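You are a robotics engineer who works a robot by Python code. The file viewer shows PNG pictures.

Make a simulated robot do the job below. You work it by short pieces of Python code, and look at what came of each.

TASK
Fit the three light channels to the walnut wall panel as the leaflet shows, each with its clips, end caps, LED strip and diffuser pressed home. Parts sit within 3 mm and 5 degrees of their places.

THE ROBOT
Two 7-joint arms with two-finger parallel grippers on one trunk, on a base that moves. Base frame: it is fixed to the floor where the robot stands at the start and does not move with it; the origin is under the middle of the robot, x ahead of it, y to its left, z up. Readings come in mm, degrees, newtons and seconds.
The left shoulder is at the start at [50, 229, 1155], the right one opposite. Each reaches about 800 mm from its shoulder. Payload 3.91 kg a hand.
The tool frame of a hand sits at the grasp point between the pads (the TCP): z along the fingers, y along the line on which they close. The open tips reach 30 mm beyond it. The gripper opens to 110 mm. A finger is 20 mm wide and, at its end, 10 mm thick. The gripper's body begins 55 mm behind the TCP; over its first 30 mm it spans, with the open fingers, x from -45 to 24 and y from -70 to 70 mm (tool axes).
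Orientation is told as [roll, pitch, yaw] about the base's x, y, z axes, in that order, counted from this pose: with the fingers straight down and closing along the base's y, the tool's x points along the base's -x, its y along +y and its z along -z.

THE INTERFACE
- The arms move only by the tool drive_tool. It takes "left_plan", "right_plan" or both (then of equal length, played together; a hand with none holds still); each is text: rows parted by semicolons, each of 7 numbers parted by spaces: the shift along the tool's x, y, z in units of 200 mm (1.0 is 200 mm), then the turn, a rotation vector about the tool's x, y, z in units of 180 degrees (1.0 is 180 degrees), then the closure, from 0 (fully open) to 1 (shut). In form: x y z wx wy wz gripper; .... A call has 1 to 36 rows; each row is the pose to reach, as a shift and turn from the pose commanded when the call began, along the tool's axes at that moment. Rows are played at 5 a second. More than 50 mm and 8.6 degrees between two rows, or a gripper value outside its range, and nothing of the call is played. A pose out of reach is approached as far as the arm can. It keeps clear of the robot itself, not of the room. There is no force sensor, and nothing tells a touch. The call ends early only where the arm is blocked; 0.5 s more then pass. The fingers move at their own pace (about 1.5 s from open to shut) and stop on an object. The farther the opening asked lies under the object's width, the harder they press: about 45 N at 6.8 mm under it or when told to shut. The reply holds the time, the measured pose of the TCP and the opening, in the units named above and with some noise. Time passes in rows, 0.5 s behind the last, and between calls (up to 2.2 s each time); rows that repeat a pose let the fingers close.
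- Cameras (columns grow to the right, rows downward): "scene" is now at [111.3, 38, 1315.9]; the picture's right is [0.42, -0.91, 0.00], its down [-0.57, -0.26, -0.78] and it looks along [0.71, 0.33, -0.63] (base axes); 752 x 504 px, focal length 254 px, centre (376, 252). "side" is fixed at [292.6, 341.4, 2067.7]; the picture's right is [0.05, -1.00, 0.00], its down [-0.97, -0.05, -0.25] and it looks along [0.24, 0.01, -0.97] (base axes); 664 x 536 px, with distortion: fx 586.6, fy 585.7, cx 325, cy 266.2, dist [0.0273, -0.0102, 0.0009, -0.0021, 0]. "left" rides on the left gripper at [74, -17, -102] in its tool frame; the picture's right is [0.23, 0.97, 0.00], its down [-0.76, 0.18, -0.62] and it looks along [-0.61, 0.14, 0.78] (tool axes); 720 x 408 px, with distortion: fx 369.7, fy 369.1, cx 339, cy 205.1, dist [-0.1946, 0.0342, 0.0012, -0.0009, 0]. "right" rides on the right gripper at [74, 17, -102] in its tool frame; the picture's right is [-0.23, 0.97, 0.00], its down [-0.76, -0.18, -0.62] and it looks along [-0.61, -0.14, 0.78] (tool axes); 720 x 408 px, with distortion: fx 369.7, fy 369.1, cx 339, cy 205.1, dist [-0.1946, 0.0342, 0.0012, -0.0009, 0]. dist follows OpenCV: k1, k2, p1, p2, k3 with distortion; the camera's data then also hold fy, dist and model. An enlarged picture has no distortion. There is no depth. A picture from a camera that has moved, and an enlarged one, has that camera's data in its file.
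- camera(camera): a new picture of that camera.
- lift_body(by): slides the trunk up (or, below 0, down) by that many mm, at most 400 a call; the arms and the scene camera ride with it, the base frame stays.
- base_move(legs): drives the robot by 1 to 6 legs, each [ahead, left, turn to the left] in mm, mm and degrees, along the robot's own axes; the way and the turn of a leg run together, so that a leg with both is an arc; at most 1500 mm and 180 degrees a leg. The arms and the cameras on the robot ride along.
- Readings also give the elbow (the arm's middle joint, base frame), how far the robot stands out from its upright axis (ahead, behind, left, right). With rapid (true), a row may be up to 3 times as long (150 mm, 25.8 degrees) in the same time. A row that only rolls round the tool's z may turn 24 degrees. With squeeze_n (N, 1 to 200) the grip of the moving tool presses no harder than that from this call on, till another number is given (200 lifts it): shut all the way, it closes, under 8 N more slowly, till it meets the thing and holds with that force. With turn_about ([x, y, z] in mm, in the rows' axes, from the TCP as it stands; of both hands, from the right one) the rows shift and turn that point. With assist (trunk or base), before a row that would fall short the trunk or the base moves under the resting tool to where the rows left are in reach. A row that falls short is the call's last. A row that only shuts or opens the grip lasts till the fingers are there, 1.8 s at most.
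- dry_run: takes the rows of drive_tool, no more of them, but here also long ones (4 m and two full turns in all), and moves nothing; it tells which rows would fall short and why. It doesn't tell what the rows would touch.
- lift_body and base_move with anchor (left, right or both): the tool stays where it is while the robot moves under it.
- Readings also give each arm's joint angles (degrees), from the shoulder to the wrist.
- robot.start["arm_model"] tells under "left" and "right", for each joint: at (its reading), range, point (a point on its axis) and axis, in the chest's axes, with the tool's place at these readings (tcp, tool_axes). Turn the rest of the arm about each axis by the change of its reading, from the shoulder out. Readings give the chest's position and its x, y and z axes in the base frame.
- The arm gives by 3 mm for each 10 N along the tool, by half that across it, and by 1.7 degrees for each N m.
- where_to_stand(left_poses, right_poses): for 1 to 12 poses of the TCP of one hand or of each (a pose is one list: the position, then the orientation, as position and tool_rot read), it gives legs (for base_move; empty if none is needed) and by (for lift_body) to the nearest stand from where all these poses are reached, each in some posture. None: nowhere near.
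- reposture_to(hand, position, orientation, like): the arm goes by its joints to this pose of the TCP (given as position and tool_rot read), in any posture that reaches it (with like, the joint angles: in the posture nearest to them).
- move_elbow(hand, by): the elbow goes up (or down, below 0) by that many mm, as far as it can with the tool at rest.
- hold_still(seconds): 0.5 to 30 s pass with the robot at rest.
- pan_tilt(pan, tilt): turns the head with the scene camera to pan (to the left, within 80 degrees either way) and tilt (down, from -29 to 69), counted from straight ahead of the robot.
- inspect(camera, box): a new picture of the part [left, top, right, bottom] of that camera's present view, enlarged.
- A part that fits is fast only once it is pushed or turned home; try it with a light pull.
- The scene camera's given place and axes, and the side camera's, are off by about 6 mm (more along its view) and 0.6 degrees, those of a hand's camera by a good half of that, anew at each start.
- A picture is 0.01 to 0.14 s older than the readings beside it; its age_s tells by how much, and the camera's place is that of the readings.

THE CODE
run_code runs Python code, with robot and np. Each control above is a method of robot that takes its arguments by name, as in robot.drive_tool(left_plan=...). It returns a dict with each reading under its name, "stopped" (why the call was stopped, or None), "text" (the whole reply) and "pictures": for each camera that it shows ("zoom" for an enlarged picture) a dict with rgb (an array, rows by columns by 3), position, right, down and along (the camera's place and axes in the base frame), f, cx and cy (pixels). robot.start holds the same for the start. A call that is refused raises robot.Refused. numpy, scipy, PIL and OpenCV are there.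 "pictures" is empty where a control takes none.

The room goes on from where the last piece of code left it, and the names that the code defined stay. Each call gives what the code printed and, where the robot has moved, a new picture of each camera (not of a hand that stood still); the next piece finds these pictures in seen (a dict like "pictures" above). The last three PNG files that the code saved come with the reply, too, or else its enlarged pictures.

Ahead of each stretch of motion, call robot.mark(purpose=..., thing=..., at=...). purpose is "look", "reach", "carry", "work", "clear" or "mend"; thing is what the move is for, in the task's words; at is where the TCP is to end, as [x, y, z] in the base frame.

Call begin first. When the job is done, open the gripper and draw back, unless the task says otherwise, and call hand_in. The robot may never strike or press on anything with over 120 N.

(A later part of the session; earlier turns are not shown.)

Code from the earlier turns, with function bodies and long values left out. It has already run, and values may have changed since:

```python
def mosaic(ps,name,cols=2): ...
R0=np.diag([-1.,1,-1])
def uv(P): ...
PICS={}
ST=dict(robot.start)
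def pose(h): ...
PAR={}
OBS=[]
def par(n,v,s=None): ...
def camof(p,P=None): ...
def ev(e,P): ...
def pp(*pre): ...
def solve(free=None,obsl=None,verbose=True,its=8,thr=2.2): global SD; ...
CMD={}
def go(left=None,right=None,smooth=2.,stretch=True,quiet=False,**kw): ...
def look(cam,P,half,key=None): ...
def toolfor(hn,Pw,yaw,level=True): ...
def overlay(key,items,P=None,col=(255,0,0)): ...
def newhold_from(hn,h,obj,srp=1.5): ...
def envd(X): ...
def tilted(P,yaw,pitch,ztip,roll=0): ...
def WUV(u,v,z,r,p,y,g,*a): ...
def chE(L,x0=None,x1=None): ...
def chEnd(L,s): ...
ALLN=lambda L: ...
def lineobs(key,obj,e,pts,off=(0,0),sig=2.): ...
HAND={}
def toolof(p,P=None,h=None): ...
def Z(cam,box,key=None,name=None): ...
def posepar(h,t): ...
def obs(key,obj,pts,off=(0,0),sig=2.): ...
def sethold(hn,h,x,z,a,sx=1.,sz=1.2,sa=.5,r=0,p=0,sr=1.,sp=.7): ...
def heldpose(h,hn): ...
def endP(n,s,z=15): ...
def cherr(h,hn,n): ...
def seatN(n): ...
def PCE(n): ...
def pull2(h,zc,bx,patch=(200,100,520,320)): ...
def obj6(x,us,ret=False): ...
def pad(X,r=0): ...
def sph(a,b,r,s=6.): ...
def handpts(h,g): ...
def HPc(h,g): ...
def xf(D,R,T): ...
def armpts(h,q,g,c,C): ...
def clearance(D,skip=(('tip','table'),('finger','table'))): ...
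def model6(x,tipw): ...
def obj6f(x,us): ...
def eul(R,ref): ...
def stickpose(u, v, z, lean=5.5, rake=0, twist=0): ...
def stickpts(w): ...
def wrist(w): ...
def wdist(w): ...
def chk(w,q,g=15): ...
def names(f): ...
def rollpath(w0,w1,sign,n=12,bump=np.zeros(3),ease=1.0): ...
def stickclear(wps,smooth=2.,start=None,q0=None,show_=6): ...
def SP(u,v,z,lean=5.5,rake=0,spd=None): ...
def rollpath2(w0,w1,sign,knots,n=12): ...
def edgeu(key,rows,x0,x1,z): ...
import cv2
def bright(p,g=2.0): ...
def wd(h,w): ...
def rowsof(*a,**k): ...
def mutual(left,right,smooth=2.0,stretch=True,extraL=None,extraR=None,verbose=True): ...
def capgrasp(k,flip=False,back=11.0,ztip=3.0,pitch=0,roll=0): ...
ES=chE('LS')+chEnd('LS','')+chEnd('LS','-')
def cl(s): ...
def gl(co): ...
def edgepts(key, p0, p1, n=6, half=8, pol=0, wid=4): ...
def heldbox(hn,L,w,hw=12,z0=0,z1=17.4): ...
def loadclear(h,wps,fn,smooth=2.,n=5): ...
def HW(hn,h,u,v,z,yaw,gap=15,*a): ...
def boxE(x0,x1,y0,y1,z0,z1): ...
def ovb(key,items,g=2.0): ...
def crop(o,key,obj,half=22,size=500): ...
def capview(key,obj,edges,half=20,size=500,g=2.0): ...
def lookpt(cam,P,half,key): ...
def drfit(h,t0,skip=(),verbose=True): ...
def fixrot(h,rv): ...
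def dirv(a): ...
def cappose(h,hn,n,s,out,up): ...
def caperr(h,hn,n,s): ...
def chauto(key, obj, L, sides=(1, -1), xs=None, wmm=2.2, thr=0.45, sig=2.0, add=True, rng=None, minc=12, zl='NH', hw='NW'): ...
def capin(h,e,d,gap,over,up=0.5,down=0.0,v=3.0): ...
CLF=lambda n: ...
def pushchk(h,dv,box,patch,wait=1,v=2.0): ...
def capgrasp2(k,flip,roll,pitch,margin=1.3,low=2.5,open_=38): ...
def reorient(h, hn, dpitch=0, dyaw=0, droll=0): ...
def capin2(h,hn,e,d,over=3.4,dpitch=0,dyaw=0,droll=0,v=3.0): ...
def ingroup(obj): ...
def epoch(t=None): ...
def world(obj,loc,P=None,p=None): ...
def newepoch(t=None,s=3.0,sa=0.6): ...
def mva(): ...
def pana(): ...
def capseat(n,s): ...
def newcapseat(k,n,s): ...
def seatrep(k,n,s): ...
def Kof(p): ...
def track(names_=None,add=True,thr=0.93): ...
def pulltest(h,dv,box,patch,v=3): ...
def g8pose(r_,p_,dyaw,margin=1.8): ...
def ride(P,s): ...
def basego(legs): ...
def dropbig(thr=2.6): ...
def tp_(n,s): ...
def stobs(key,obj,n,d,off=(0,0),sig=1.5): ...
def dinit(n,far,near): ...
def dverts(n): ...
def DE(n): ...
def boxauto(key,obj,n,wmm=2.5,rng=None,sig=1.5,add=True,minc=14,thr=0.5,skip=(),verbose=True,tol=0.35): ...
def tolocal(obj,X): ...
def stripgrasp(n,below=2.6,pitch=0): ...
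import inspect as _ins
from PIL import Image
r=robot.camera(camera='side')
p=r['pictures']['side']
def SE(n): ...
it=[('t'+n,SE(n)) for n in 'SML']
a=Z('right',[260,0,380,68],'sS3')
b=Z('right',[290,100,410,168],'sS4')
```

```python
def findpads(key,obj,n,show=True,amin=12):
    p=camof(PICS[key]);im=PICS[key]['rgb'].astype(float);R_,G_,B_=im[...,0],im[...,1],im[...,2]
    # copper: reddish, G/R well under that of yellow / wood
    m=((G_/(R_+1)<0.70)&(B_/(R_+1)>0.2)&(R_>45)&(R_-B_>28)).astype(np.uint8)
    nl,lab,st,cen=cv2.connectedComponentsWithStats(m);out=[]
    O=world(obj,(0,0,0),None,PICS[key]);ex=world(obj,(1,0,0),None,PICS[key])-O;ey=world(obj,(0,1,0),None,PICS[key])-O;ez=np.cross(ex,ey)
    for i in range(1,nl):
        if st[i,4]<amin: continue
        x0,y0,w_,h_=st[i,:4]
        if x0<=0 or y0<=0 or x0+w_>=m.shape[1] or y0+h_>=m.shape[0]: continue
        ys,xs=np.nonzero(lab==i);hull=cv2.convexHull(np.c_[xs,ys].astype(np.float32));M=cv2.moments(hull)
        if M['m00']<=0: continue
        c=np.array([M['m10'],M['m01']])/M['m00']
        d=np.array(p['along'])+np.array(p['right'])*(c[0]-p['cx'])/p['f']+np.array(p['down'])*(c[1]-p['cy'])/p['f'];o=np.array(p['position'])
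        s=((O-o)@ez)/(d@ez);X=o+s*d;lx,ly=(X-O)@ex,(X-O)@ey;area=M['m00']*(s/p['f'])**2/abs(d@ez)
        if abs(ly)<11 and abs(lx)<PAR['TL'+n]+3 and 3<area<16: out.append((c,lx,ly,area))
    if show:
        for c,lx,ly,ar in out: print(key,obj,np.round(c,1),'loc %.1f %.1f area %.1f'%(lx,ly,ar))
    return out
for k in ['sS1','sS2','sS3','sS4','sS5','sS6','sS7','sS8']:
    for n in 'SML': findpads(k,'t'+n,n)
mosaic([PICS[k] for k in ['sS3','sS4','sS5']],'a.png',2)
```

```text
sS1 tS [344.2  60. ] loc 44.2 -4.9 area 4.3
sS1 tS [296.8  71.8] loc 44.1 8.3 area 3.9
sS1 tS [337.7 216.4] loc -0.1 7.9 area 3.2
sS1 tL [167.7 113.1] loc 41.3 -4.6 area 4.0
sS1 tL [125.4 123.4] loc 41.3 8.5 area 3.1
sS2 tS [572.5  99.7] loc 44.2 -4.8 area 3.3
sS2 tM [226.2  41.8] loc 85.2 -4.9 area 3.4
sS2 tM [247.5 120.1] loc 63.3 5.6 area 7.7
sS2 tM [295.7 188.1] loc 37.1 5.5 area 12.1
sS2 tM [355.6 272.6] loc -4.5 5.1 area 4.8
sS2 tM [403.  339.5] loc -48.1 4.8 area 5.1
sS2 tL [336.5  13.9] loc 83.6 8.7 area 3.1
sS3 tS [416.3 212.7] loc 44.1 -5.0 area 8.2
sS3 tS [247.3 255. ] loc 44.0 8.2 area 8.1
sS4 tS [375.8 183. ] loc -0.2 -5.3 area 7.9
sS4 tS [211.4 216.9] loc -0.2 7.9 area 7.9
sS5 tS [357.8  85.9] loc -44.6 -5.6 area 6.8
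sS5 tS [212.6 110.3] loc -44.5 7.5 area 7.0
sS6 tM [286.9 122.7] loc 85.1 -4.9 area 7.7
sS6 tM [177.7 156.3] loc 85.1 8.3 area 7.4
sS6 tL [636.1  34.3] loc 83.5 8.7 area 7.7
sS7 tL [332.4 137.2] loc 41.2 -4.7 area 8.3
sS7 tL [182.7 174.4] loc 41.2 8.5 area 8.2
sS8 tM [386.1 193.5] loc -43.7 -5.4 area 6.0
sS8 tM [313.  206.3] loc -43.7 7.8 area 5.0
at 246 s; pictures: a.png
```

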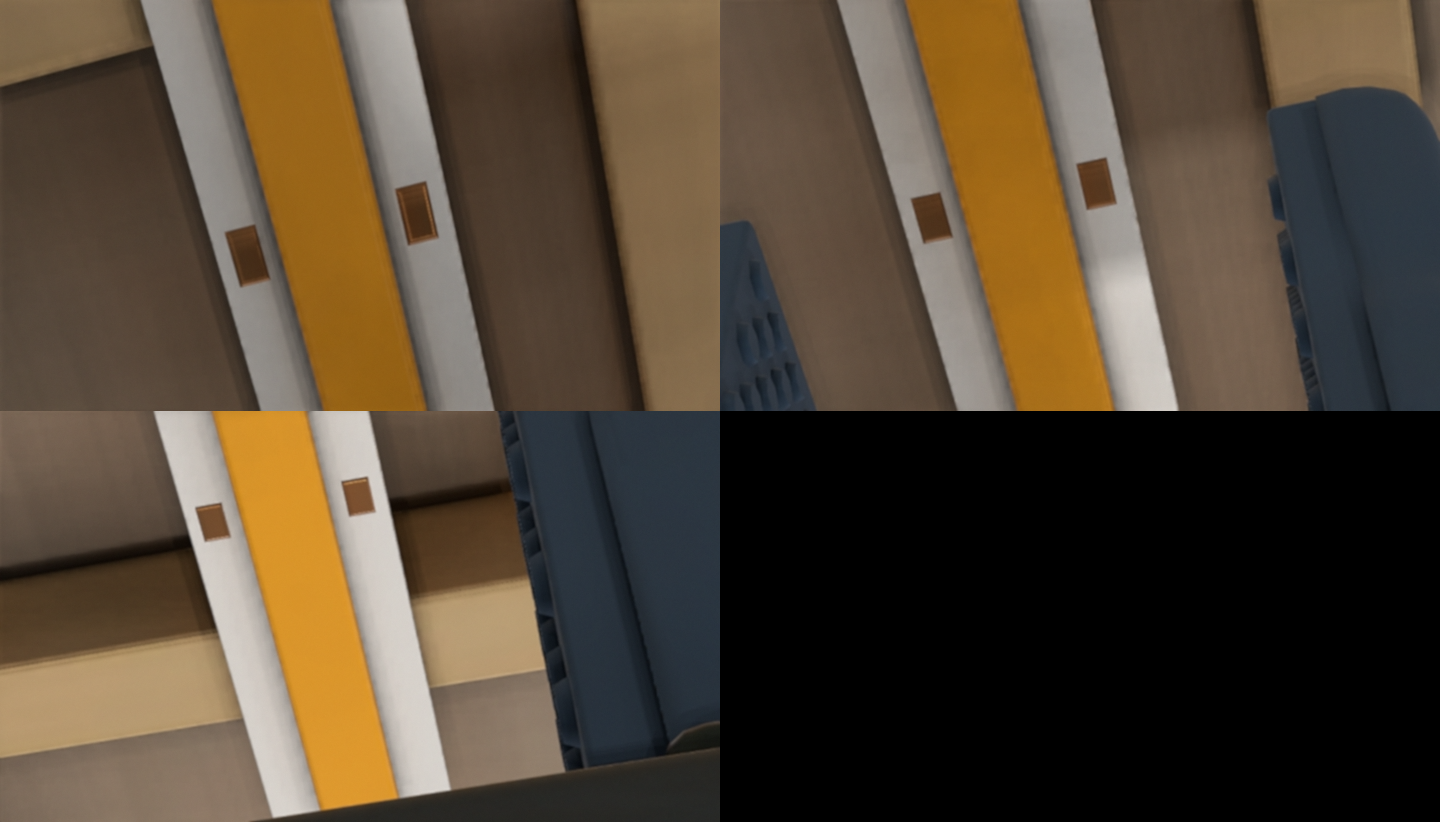

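```python
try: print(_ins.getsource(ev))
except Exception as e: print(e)
for s in ['-TW','2*TW','TW+1','-2*TW']:
    try: print(s,ev(s,PAR))
    except Exception as e: print(s,'ERR',e)
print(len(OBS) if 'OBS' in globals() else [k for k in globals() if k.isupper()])
print(OBS[-1])
pp('right','cam','Cr','r')
```

```text
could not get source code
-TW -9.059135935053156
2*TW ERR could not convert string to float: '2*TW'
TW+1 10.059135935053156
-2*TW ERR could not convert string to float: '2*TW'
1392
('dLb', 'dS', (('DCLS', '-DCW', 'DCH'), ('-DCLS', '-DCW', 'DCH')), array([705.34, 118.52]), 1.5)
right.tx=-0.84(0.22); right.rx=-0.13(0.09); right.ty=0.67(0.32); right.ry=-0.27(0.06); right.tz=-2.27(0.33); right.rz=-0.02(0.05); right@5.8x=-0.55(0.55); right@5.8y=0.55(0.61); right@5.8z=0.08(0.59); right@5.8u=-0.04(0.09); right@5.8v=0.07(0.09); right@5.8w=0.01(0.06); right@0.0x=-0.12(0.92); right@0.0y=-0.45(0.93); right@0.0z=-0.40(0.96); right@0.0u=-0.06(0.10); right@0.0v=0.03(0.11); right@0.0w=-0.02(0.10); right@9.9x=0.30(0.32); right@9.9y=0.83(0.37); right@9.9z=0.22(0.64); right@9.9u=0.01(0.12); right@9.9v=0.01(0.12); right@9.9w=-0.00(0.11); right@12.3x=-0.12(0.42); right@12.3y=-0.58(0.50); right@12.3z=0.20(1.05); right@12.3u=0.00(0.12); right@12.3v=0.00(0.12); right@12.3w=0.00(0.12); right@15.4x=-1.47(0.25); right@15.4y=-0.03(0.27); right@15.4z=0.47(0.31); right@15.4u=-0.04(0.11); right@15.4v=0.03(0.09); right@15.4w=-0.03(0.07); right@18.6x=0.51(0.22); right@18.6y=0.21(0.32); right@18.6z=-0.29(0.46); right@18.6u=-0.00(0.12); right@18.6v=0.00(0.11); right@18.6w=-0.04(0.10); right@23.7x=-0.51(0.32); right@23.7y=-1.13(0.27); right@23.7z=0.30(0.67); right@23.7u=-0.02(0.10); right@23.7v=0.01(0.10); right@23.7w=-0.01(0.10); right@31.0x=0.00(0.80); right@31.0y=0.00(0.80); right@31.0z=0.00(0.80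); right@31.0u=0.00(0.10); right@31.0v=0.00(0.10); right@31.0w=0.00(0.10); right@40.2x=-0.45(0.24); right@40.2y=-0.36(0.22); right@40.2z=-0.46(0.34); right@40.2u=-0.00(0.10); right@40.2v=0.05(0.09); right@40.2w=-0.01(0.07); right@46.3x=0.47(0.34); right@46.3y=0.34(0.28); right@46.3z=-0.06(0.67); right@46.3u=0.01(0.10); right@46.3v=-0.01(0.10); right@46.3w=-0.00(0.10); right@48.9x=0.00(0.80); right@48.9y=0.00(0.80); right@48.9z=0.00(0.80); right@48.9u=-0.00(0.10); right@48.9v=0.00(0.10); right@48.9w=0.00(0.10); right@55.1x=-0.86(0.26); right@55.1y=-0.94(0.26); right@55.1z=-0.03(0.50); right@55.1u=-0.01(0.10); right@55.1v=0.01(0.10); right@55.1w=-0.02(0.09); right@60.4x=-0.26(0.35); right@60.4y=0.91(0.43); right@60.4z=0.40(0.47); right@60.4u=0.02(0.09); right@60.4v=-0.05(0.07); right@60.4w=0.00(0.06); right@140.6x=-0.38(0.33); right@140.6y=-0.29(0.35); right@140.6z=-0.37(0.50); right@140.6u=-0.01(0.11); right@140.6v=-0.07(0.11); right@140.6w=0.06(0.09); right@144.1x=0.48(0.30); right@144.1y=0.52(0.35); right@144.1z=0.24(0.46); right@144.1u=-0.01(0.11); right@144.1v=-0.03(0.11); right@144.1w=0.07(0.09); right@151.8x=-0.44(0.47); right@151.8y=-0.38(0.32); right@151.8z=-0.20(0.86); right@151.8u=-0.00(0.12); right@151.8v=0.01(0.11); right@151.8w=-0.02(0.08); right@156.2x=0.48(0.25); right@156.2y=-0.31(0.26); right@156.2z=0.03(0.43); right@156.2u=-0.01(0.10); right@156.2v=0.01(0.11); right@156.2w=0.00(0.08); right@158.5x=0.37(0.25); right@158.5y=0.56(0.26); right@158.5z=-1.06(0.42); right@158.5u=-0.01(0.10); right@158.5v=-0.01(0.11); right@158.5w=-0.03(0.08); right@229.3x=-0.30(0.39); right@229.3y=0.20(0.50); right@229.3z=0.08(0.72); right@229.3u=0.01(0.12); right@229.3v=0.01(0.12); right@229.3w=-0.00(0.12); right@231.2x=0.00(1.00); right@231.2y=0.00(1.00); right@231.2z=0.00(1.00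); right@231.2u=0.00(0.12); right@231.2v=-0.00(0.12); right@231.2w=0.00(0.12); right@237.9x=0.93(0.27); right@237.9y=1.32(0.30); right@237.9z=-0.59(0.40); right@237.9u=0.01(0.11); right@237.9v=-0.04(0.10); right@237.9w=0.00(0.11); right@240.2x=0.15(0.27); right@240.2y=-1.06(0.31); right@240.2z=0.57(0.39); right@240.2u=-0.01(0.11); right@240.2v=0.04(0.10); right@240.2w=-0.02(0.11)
at 246 s; pictures: none, as the robot has not moved
```

```python
for s in ['TW+TW','-TW+-TW','-TW-TW']:
    try: print(s,ev(s,PAR))
    except Exception as e: print(s,'ERR',e)
NP={'S':2,'M':3,'L':4}
for n in 'SML': par('PS'+n,(PAR['TL'+n]-4)/NP[n],1.0)
par('PY',6.6,0.3);par('PZ',0.1,0.1)
def padloc(n,k,s): return ('+'.join([('-' if k<0 else '')+'PS'+n]*abs(k)) if k else 0,('-' if s<0 else '')+'PY','PZ')
def padobs(key,obj,n,sig=1.0,tol=3.0,add=True,amin=12,area=(4.5,11)):
    out=[];rep_=[]
    for c,lx,ly,ar in findpads(key,obj,n,False,amin):
        k=int(round(lx/PAR['PS'+n]));s=1 if ly>0 else -1
        if abs(lx-k*PAR['PS'+n])<tol and abs(ly-s*6.6)<tol and area[0]<ar<area[1]:
            out.append((padloc(n,k,s),tuple(c)));rep_.append('k%d%s (%.2f %.2f)'%(k,'+' if s>0 else '-',lx-k*PAR['PS'+n],ly-s*PAR['PY']))
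    if out:
        print(key,obj,'; '.join(rep_))
        if add: obs(key,obj,out,(0,0),sig)
    return out
print(ev(padloc('L',-3,1)[0],PAR))
```

```text
TW+TW 18.118271870106312
-TW+-TW -18.118271870106312
-TW-TW -18.118271870106312
-126.80807656638511
at 246 s; pictures: none, as the robot has not moved
```

```python
Z('right',[90,90,210,158],'sS9');Z('right',[200,130,290,181],'sS10');Z('right',[115,155,205,206],'sS11')
for k in ['sS3','sS4','sS5','sS6','sS7','sS8','sS9','sS10','sS11']:
    for n in 'SML': padobs(k,'t'+n,n)
Z('scene',[560,205,660,262],'sS12');Z('scene',[610,275,730,345],'sS13')
mosaic([overlay(k,it) for k in ['sS9','sS10','sS12','sS13']],'a.png',2)
```

```text
sS3 tS k1- (-0.34 1.65); k1+ (-0.43 1.58)
sS4 tS k0- (-0.15 1.33); k0+ (-0.23 1.26)
sS5 tS k-1- (-0.12 1.02); k-1+ (-0.08 0.94)
sS6 tM k2- (-0.83 1.67); k2+ (-0.84 1.65)
sS6 tL k2+ (-1.04 2.10)
sS7 tL k1- (-1.05 1.93); k1+ (-1.09 1.94)
sS8 tM k-1- (-0.71 1.23); k-1+ (-0.72 1.20)
sS9 tM k1- (-0.81 1.57); k1+ (-0.80 1.58)
sS10 tL k0- (-1.06 1.85); k0+ (-1.09 1.84)
sS11 tM k0- (-0.79 1.38); k0+ (-0.83 1.32)
at 246 s; pictures: a.png
```

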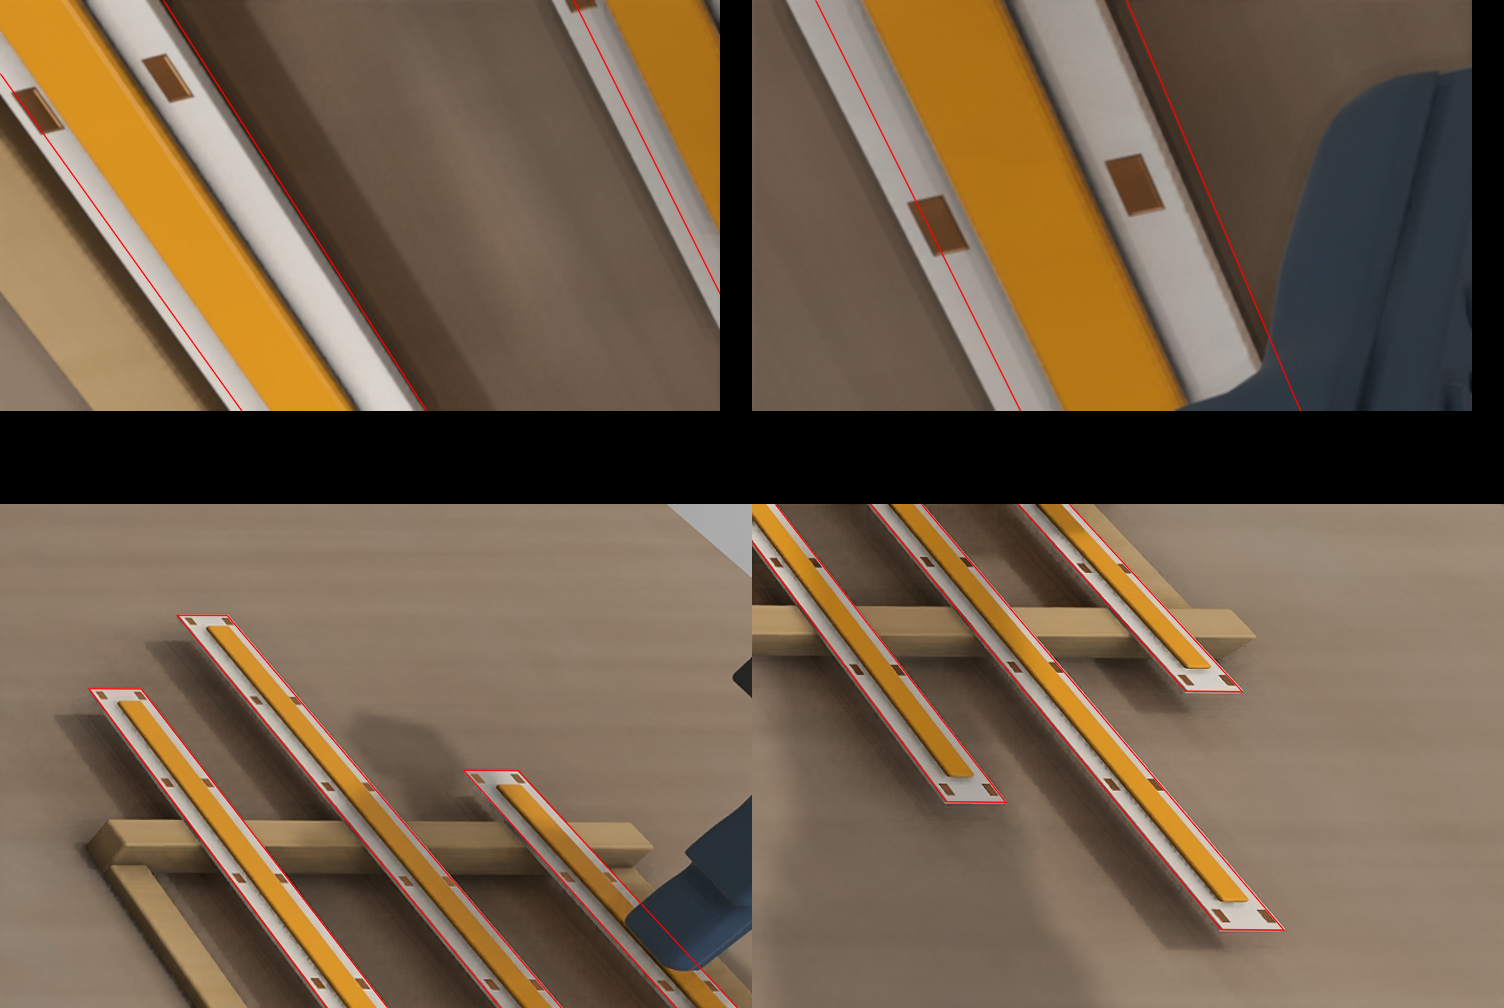

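```python
for k in ['sS12','sS13']:
    for n in 'SML':
        o=[q for q in padobs(k,'t'+n,n,add=False,amin=8,area=(3,12)) if q[0][1]=='PY']
        if o: obs(k,'t'+n,o,(0,0),1.2)
import time;t0=time.time();solve();print(time.time()-t0);pp('t','P','T');print(toolof(PICS['sS4'])[0],CMD['right'],ST['right_position'])
```

```text
sS12 tS k2+ (0.38 0.25); k2- (0.48 0.13); k1+ (0.41 -0.03); k0+ (0.49 -0.35)
sS12 tM k3+ (0.83 -0.27); k3- (0.80 -0.32); k2+ (0.85 -0.38); k1+ (0.77 -0.35); k0+ (0.53 -0.38)
sS12 tL k3+ (1.04 -0.78); k2+ (0.74 -0.69); k1+ (0.69 -0.60); k0+ (0.64 -0.69)
sS13 tS k-1+ (0.52 -0.68); k-2+ (0.60 -0.87); k-2- (0.44 -0.85)
sS13 tM k-1- (0.88 0.00); k-1+ (0.67 -0.48); k-2+ (0.43 -0.57); k-2- (0.72 -0.19); k-3+ (0.59 -0.47); k-3- (0.54 -0.54)
sS13 tL k-1+ (0.81 -0.86); k-2+ (0.57 -0.79); k-2- (-0.09 -0.40); k-3+ (0.41 -0.79); k-3- (0.45 -0.80); k-4+ (0.33 -0.78); k-4- (0.45 -0.85)
rms 0.45 it 4
  big sc_nLa nL ('-LL', '-NW', 'NB') [7.2  1.53]
  big c5b fL ((np.float64(-180.04909181344317), np.float64(-11.953980882776234), np.float64(17.41438473494917)), (np.float64(180.04909181344317), np.float64(-11.953980882776234), np.float64(17.41438473494917))) [5.76 0.  ]
  big st1 tS ('TLS', '-TW', 0) [-3.76  1.35]
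25.2565701007843
tb=4.14(0.07); PA=119.75(0.10); PB=229.79(0.11); PT=24.22(0.12); TW=9.04(0.09); TT=1.30(0.00); tM.x=774.40(0.49); tM.y=-77.27(0.45); tM.a=12.05(0.07); tM.z=15.01(0.81); TLM=132.81(0.20); tL.x=785.30(0.50); tL.y=-128.18(0.49); tL.a=12.08(0.06); tL.z=14.99(0.82); TLL=172.83(0.22); tS.x=796.22(0.52); tS.y=-179.06(0.54); tS.a=12.01(0.07); tS.z=15.05(0.84); TLS=92.79(0.18); PSS=44.44(0.10); PSM=42.97(0.08); PSL=42.22(0.08); PY=6.59(0.02); PZ=0.10(0.10)
[ 798.12 -180.77  912.46] [ 796.38 -179.4   912.01    0.      0.   -168.19   34.  ] [797.6, -179.9, 911.9]
at 246 s; pictures: none, as the robot has not moved
```

```python
CMD['right'][:3]+=0.85*(toolof(PICS['sS4'])[0]-CMD['right'][:3])
gS=stripgrasp('S',below=2.6);print(gS)
robot.mark(purpose='reach',thing='short LED strip',at=[float(x) for x in gS[:3]])
r=go(right=[(gS[0],gS[1],gS[2]+8,*gS[3:6],30,10),(*gS,26,6)],smooth=0.5)
Z('right',[270,60,430,151],'sS14');Z('right',[300,160,420,228],'sS15');Z('scene',[610,235,700,286],'sS16')
for k in ['sS14','sS15']: 
    for n in 'SML': padobs(k,'t'+n,n)
mosaic([PICS[k] for k in ['sS14','sS15','sS16']],'a.png',2)
```

```text
[ 796.22 -179.06  892.12    0.      0.   -167.99]
t247.3 right cmd [ 796.22 -179.06  892.12    0.      0.   -167.99] gap 25.4 | meas-cmd [ 0.08  0.46 -0.02] [0.1  0.3  0.39] cam-cmd [-2.32  1.48 -2.4 ] [0.07 0.28 0.07] q [84, 60, -103, 39, -77, 76, -22]
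at 247 s; pictures: scene, right, side, a.png
```

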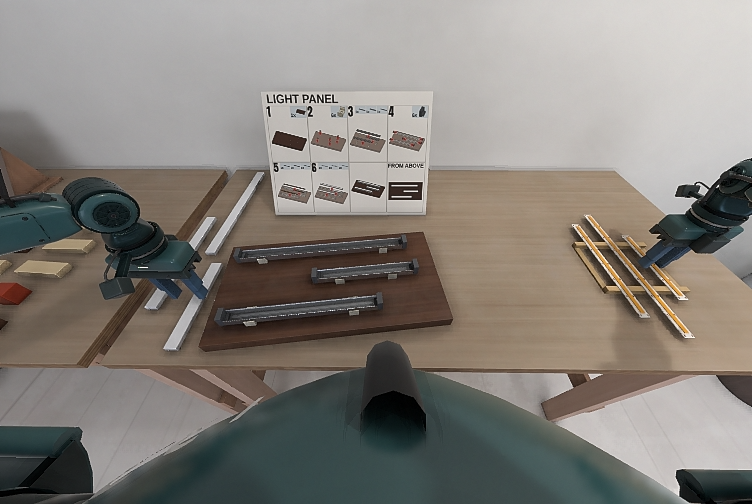

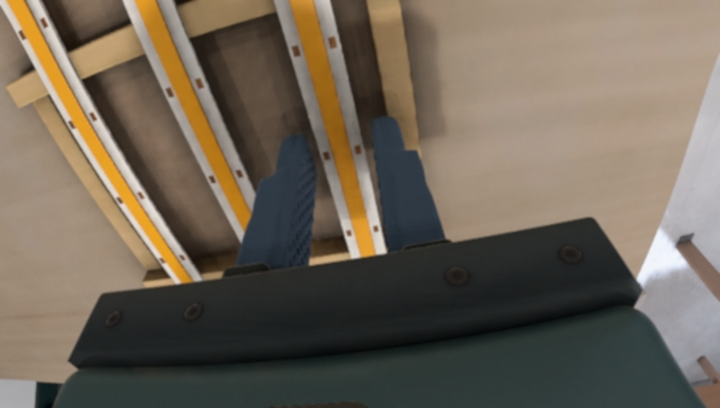

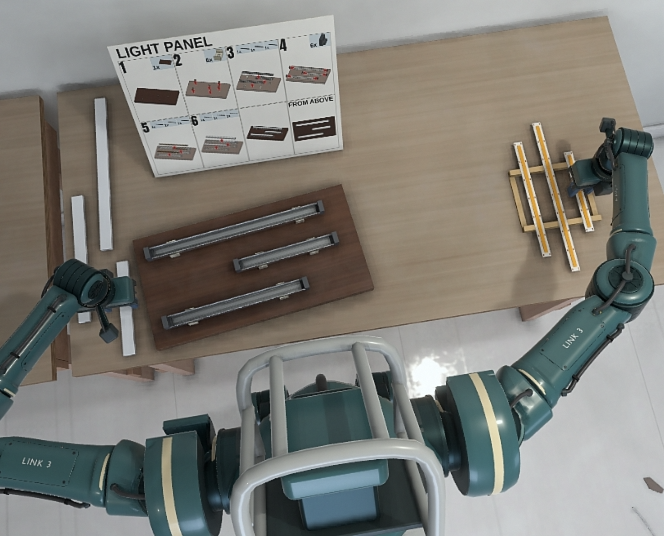

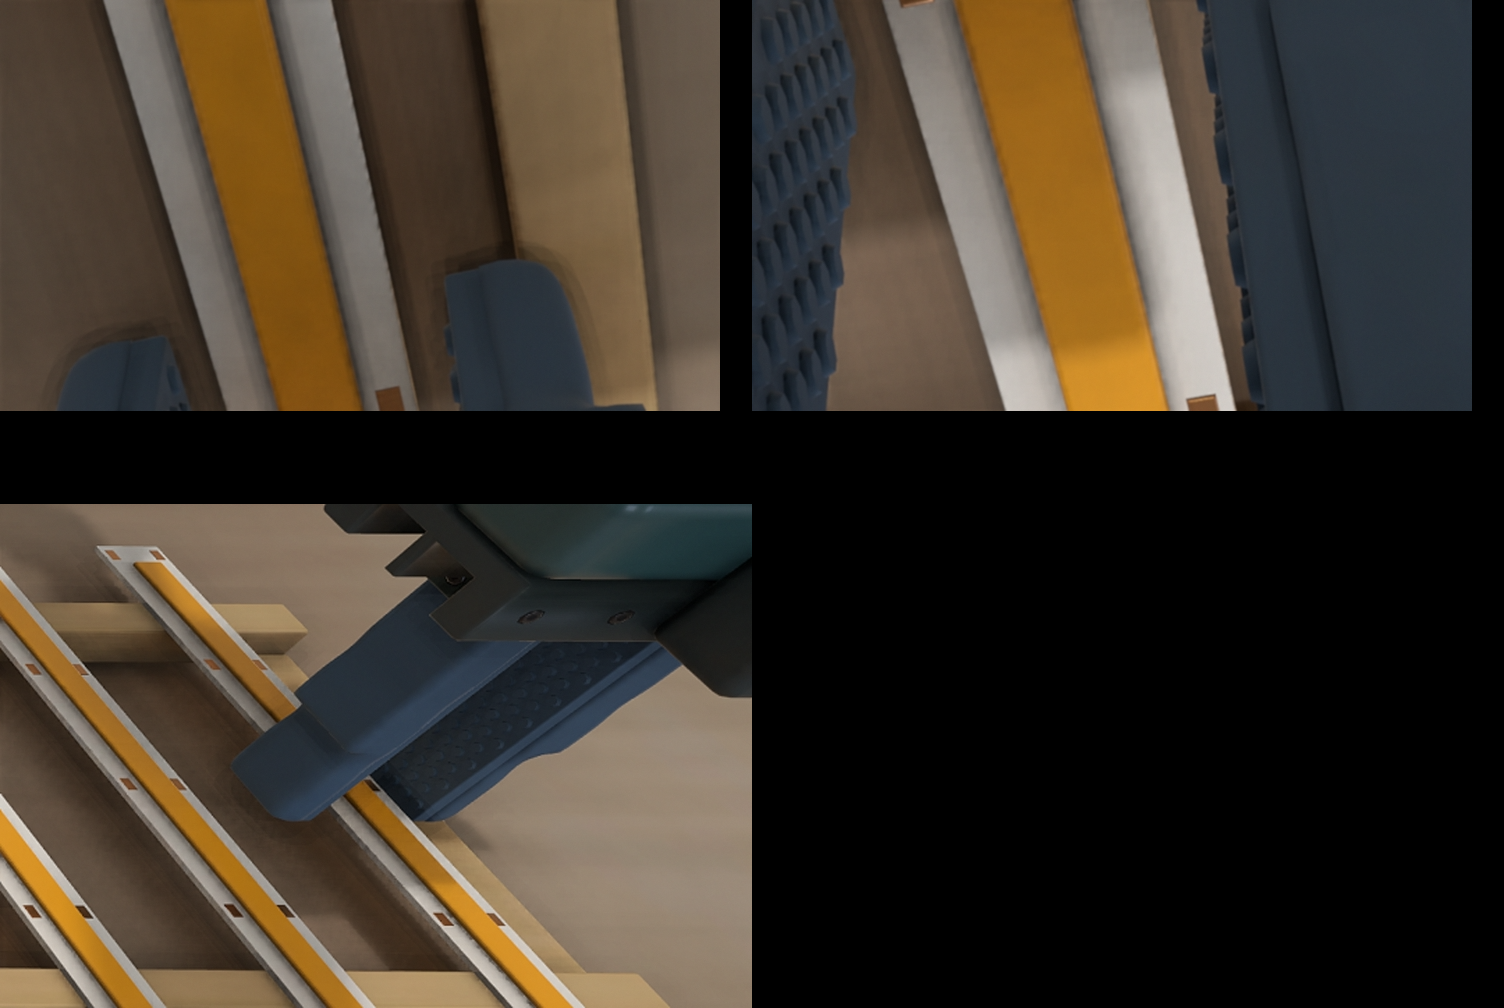

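```python
def rawpx(cam,X,p=None):
    # pixel of X in the camera's plain picture (with distortion)
    p=p or robot.camera(camera=cam)['pictures'][cam]
    v=np.atleast_2d(X)-np.array(p['position']);x=v@np.array(p['right']);y=v@np.array(p['down']);z=v@np.array(p['along']);x,y=x/z,y/z
    k=p.get('dist')
    if k is not None:
        r2=x*x+y*y;f_=1+k[0]*r2+k[1]*r2*r2;x,y=x*f_+2*k[2]*x*y+k[3]*(r2+2*x*x),y*f_+k[2]*(r2+2*y*y)+2*k[3]*x*y
    return np.c_[p['cx']+p['f']*x,p['cy']+p.get('fy',p['f'])*y,z]
def padsweep(cam,tag,objs,add=True,hw=60,ks=None,tol=3.0):
    p=robot.camera(camera=cam)['pictures'][cam];Hh,Ww=p['rgb'].shape[:2];keys=[]
    for obj,n in objs:
        for k in (ks or range(-NP[n],NP[n]+1)):
            if obj[0]=='h':
                a=Z(cam,[0,0,120,68],'tmp');X=world(obj,(k*PAR['PS'+n],0,0),None,a)
            else: X=world(obj,(k*PAR['PS'+n],0,0))
            c=rawpx(cam,X,p)[0]
            if not(5<c[0]<Ww-5 and 3<c[1]<Hh-3 and c[2]>30): continue
            hh=hw*Hh/Ww;x0=float(np.clip(c[0]-hw,0,Ww-2*hw));y0=float(np.clip(c[1]-hh,0,Hh-2*hh))
            key=f'{tag}{obj}{k}';Z(cam,[int(x0),int(y0),int(x0+2*hw),int(y0+2*hh)],key)
            o=[q for q in padobs(key,obj,n,add=False,tol=tol) if q[0][0]==padloc(n,k,1)[0]]
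            if o:
                keys.append(key)
                if add: obs(key,obj,o,(0,0),1.0)
    return keys
ks=padsweep('right','g1',[('tS','S'),('tM','M'),('tL','L')])
solve(verbose=False);pp('t');T=toolof(PICS[ks[0]])[0];print(T,'tips below top',world('tS',(0,0,0))[2]-(T[2]-30),'offset',(T-world('tS',(0,0,0)))[:2]@np.array([dirv(12)[:2],dirv(102)[:2]]).T)
```

```text
g1tS-1 tS k-1- (-0.93 0.65); k-1+ (-0.79 0.69)
g1tS0 tS k0- (-0.67 0.78); k0+ (-0.71 0.88)
g1tS1 tS k1- (-0.49 0.98); k1+ (-0.55 1.04)
g1tM-1 tM k-1- (-0.97 0.98); k-1+ (-0.94 0.92)
g1tM0 tM k0- (-0.84 1.10); k0+ (-0.86 1.05)
g1tM1 tM k1- (-0.69 1.30); k1+ (-0.72 1.34)
g1tM2 tM k2- (-0.59 1.37); k2+ (-0.63 1.33)
g1tL0 tL k0- (-0.80 1.01); k0+ (-0.82 1.05)
g1tL1 tL k1- (-0.58 1.13); k1+ (-0.62 1.16)
tb=4.14(0.07); tM.x=774.24(0.41); tM.y=-77.10(0.39); tM.a=12.08(0.06); tM.z=15.31(0.65); tL.x=785.14(0.42); tL.y=-127.98(0.42); tL.a=12.09(0.06); tL.z=15.33(0.66); tS.x=796.06(0.44); tS.y=-178.82(0.46); tS.a=12.05(0.06); tS.z=15.40(0.68)
[ 796.61 -179.07  891.86] tips below top 3.2121294329172088 offset [ 0.49 -0.35]
at 247 s; pictures: 1054_zoom.png, 1055_zoom.png, 1056_zoom.png
```

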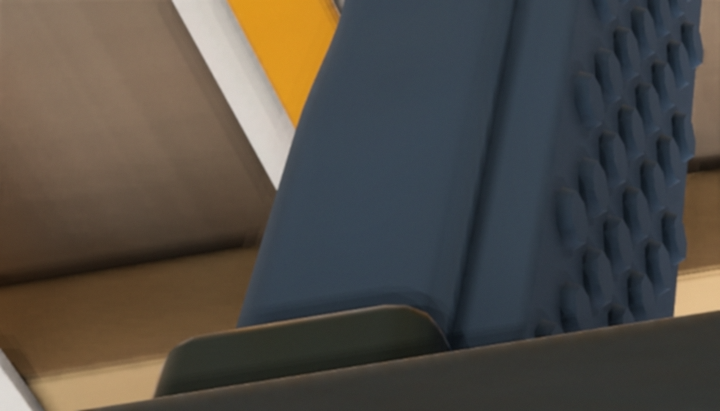

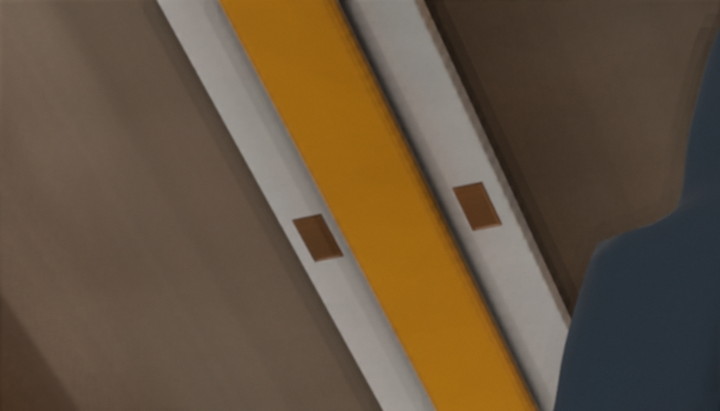

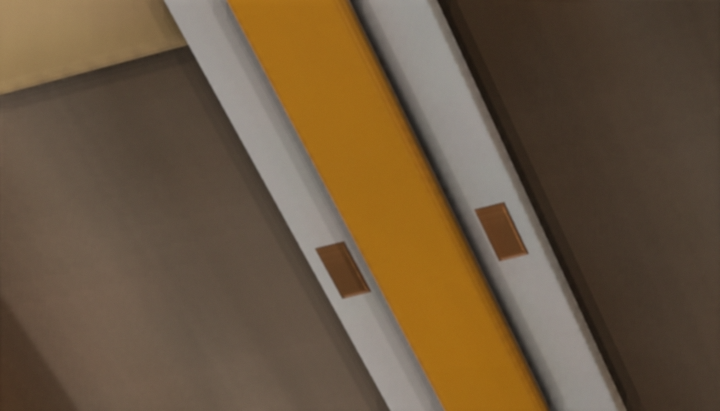

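```python
newhold_from('htS','right','tS',srp=1.0);HAND['htS']='right'
T=toolof(PICS[ks[0]]);print(T[0],pose('right')[0]);pp('htS')
def sethold(hn,h,obj,key,sx=0.6,sz=0.6):
    T,R=toolof(PICS[key]);U=R@R0.T;d=U.T@(world(obj,(0,0,0))-T)
    par(hn+'.x',d[0],sx);par(hn+'.z',d[2],sz);return d
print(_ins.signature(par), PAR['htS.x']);print(sethold('htS','right','tS',ks[0]));pp('htS')
print(world('fS',(0,0,'NH')),uv(world('fS',(0,0,'NH'))),pana(),PAR['fS.a'] if 'fS.a' in PAR else None)
def chyaw(n):
    d=world('f'+n,(50,0,0))-world('f'+n,(-50,0,0));return np.degrees(np.arctan2(d[1],d[0]))
print([chyaw(n) for n in 'SML'])
```

```text
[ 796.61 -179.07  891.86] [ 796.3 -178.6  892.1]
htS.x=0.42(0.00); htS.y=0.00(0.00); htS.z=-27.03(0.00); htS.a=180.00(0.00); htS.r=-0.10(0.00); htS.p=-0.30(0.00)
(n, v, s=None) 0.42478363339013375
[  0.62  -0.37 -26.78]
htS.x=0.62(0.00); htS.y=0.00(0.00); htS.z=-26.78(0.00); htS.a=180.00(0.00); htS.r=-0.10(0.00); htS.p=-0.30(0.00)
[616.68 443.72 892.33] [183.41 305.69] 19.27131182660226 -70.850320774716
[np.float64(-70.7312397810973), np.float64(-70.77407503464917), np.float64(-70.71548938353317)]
at 247 s; pictures: none, as the robot has not moved
```

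```python
zt=PAR['zt']
for y in (12,-70.73,109.27): print(y,np.round(toolfor('htS',world('fS',(0,0,'NH')),y,True),2))
print(uv(CMD['right'][:3]))
```

```text
12 [ 617.14  443.87  919.12    0.1     0.3  -168.  ]
-70.73 [ 616.88  443.29  919.12    0.1     0.3  -250.73]
109.27 [616.48 444.16 919.12   0.1    0.3  -70.73]
[ 229.46 -340.73]
at 247 s; pictures: none, as the robot has not moved
```

```python
def stripgoal(hn,n,tipgap):
    # tool pose with the held strip over its channel, finger tips tipgap above the channel's top
    Pc=world('f'+n,(0,0,'NH'));w=np.array(toolfor(hn,Pc,chyaw(n)+180,True)[:6],float);w[2]=Pc[2]+30+tipgap;return w
G=14
hv=stripgoal('htS','S',9);c=CMD['right'].copy();c[6]=G
wpsS=[(c[0],c[1],c[2]+22,*c[3:6],G,11),HW('htS','right',222,-290,zt+75,20,G),HW('htS','right',195,60,zt+95,75,G),(hv[0],hv[1],hv[2]+28,*hv[3:6],G),(*hv,G,10)]
print(np.round(np.array([w[:7] for w in wpsS]),1))
old=CMD['right'].copy();CMD['right']=c
rows=loadclear('right',wpsS,lambda w:heldbox('htS',93,w,9,-1.5,1.5))
CMD['right']=old
print(np.round(rows,0))
```

```text
[[ 796.2 -179.1  914.1    0.     0.  -168.    14. ]
 [ 778.6 -130.7  951.5    0.1    0.3 -160.    14. ]
 [ 679.   206.2  971.5    0.1    0.3 -105.    14. ]
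 [ 616.5  444.2  959.3    0.1    0.3  -70.7   14. ]
 [ 616.5  444.2  931.3    0.1    0.3  -70.7   14. ]]
rows 22 ikerr 0.0 q [  92.    8. -101.   87.  -88.   79.  -19.] [((100.1, 0), ('body', 'table')), ((135.6, 0), ('cam', 'table')), ((139.1, 0), ('flange', 'table')), ((184.0, 11), ('load', 'board')), ((197.1, 0), ('fore', 'table'))]
[[ 796. -179.  895.    0.    0. -168.   14.]
 [ 796. -179.  902.    0.    0. -168.   14.]
 [ 794. -172.  916.    0.    0. -167.   14.]
 [ 785. -148.  936.    0.    0. -163.   14.]
 [ 773. -111.  950.    0.    0. -157.   14.]
 [ 760.  -69.  955.    0.    0. -150.   14.]
 [ 748.  -27.  958.    0.    0. -143.   14.]
 [ 735.   16.  960.    0.    0. -136.   14.]
 [ 723.   58.  963.    0.    0. -129.   14.]
 [ 710.  100.  965.    0.    0. -122.   14.]
 [ 698.  143.  968.    0.    0. -115.   14.]
 [ 685.  185.  970.    0.    0. -108.   14.]
 [ 673.  228.  970.    0.    0. -102.   14.]
 [ 662.  271.  968.    0.    0.  -96.   14.]
 [ 651.  313.  966.    0.    0.  -90.   14.]
 [ 640.  356.  964.    0.    0.  -83.   14.]
 [ 628.  399.  962.    0.    0.  -77.   14.]
 [ 620.  431.  958.    0.    0.  -73.   14.]
 [ 617.  444.  950.    0.    0.  -71.   14.]
 [ 616.  444.  941.    0.    0.  -71.   14.]
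 [ 616.  444.  934.    0.    0.  -71.   14.]
 [ 616.  444.  931.    0.    0.  -71.   14.]]
at 247 s; pictures: none, as the robot has not moved
```

```python
c=CMD['right'].copy();c[6]=G
r=go(right=[(*c,),('wait',1)],smooth=0.5)
gk=[k for k in ST if 'right' in k and ('open' in k or 'grip' in k)];print(gk,[ST[k] for k in gk])
ks=padsweep('right','g2',[('tS','S')],add=False)
print(r['text'][:600])
```

```text
t248.1 right cmd [ 796.22 -179.06  892.12    0.      0.   -167.99] gap 17.4 | meas-cmd [-0.02  0.46 -0.02] [0.1  0.3  0.39] cam-cmd [-2.35  1.54 -2.39] [0.09 0.26 0.07] q [84, 60, -103, 39, -77, 76, -22]
[] []
g2tS-1 tS k-1+ (-0.52 0.06)
g2tS0 tS k0- (-0.44 0.21); k0+ (-0.49 0.25)
g2tS1 tS k1- (-0.35 0.40); k1+ (-0.41 0.43)
time_s: 248.1
left_position: [488.4, 768.8, 914.6]
left_tool_rot: [0.1, 0.3, 11.9]
left_finger_gap: 41.9
left_joint angles: [103.4, 77.2, -117.5, 113.2, 87.0, -75.9, 35.5]
left_elbow: [216.7, 865.5, 1176.6]
right_position: [796.2, -178.6, 892.1]
right_tool_rot: [0.1, 0.3, -167.6]
right_finger_gap: 17.4
right_joint angles: [84.5, 60.1, -103.4, 39.3, -77.4, 76.2, -22.2]
right_elbow: [511.0, -109.7, 1147.5]
right joints allow a turn about the tool's z of: [190.0, -150.0]
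trunk travel left (down, up): [-387.0, 116.0]
robot x, y, heading: [194.3, 316.9, 12.1]
stands out: [585.0, 295.0, 593.0, 672.0
at 248 s; pictures: scene, right, side, 1061_zoom.png, 1062_zoom.png, 1063_zoom.png
```

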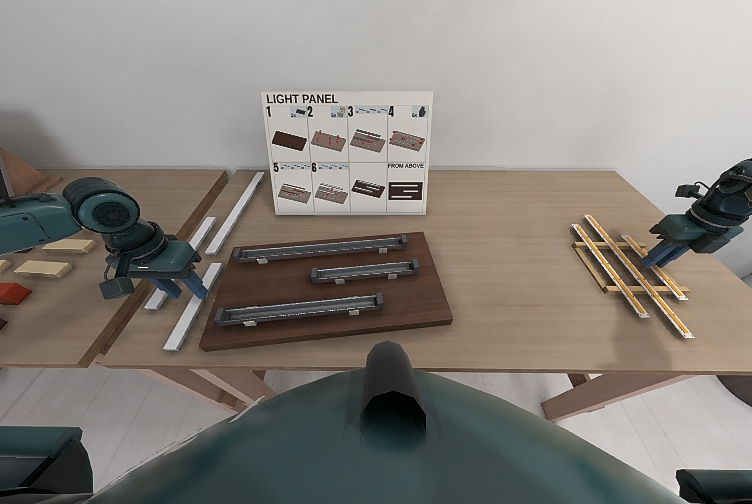

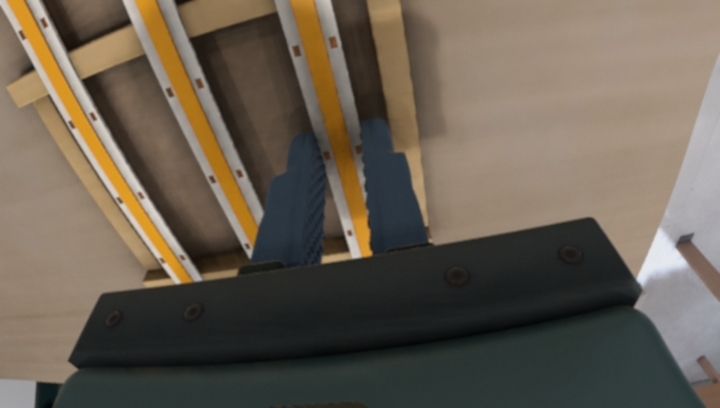

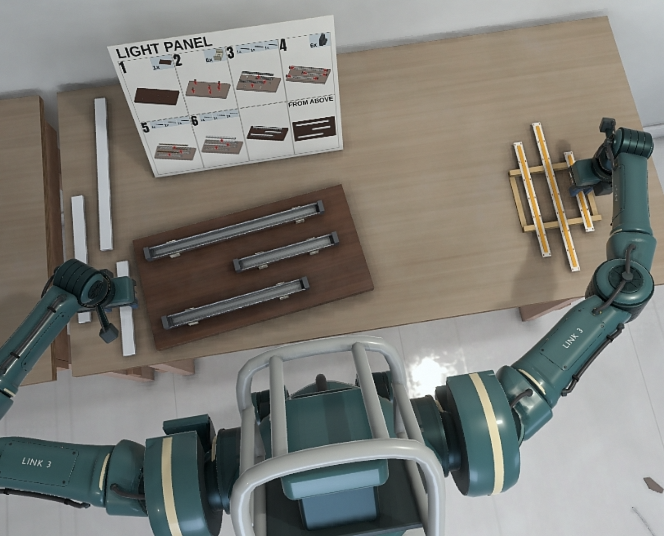

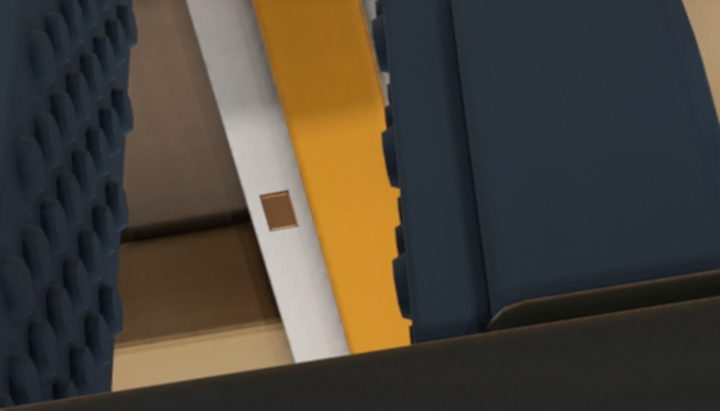

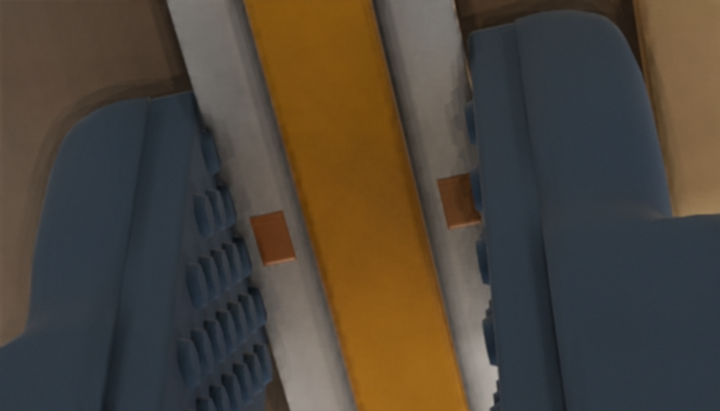

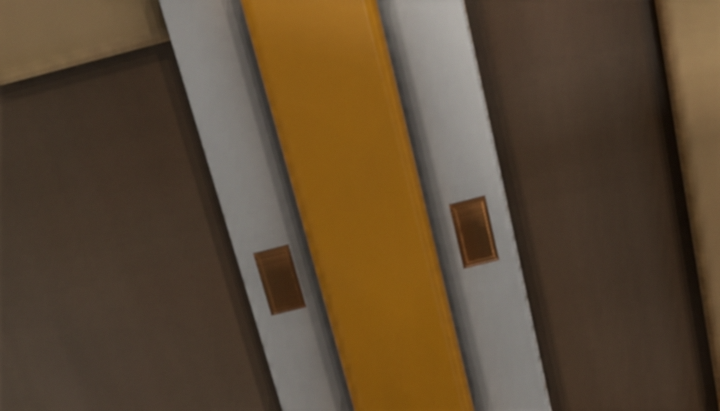

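```python
robot.mark(purpose='carry',thing='short LED strip',at=[float(x) for x in hv[:3]])
r=go(right=wpsS)
ks=padsweep('right','h1',[('htS','S')],add=False)
print(ST['right_finger_gap'])
a=Z('right',[200,0,480,280],'h1a');look('scene',world('fS',(60,0,'NH')),40,'h1b');look('scene',world('fS',(-60,0,'NH')),40,'h1c');look('side',world('fS',(0,0,'NH')),60,'h1d')
itS=[('htS',SE('S')),('fS',ES)]
mosaic([overlay(k,itS) for k in ['h1a','h1b','h1c','h1d']],'a.png',2)
```

```text
t252.8 right cmd [616.48 444.16 931.33   0.1    0.3  -70.73] gap 17.4 | meas-cmd [-1.78  1.94 -1.83] [-0.1   0.   -0.07] cam-cmd [-2.66  0.29 -3.31] [-0.15 -0.07 -0.33] q [92, 8, -101, 87, -87, 79, -19]
h1htS-1 htS k-1+ (-0.06 0.11)
h1htS0 htS k0- (-0.11 0.05); k0+ (-0.07 0.03)
h1htS1 htS k1- (-0.07 -0.01); k1+ (-0.04 -0.01)
17.4
at 253 s; pictures: scene, right, side, a.png
```

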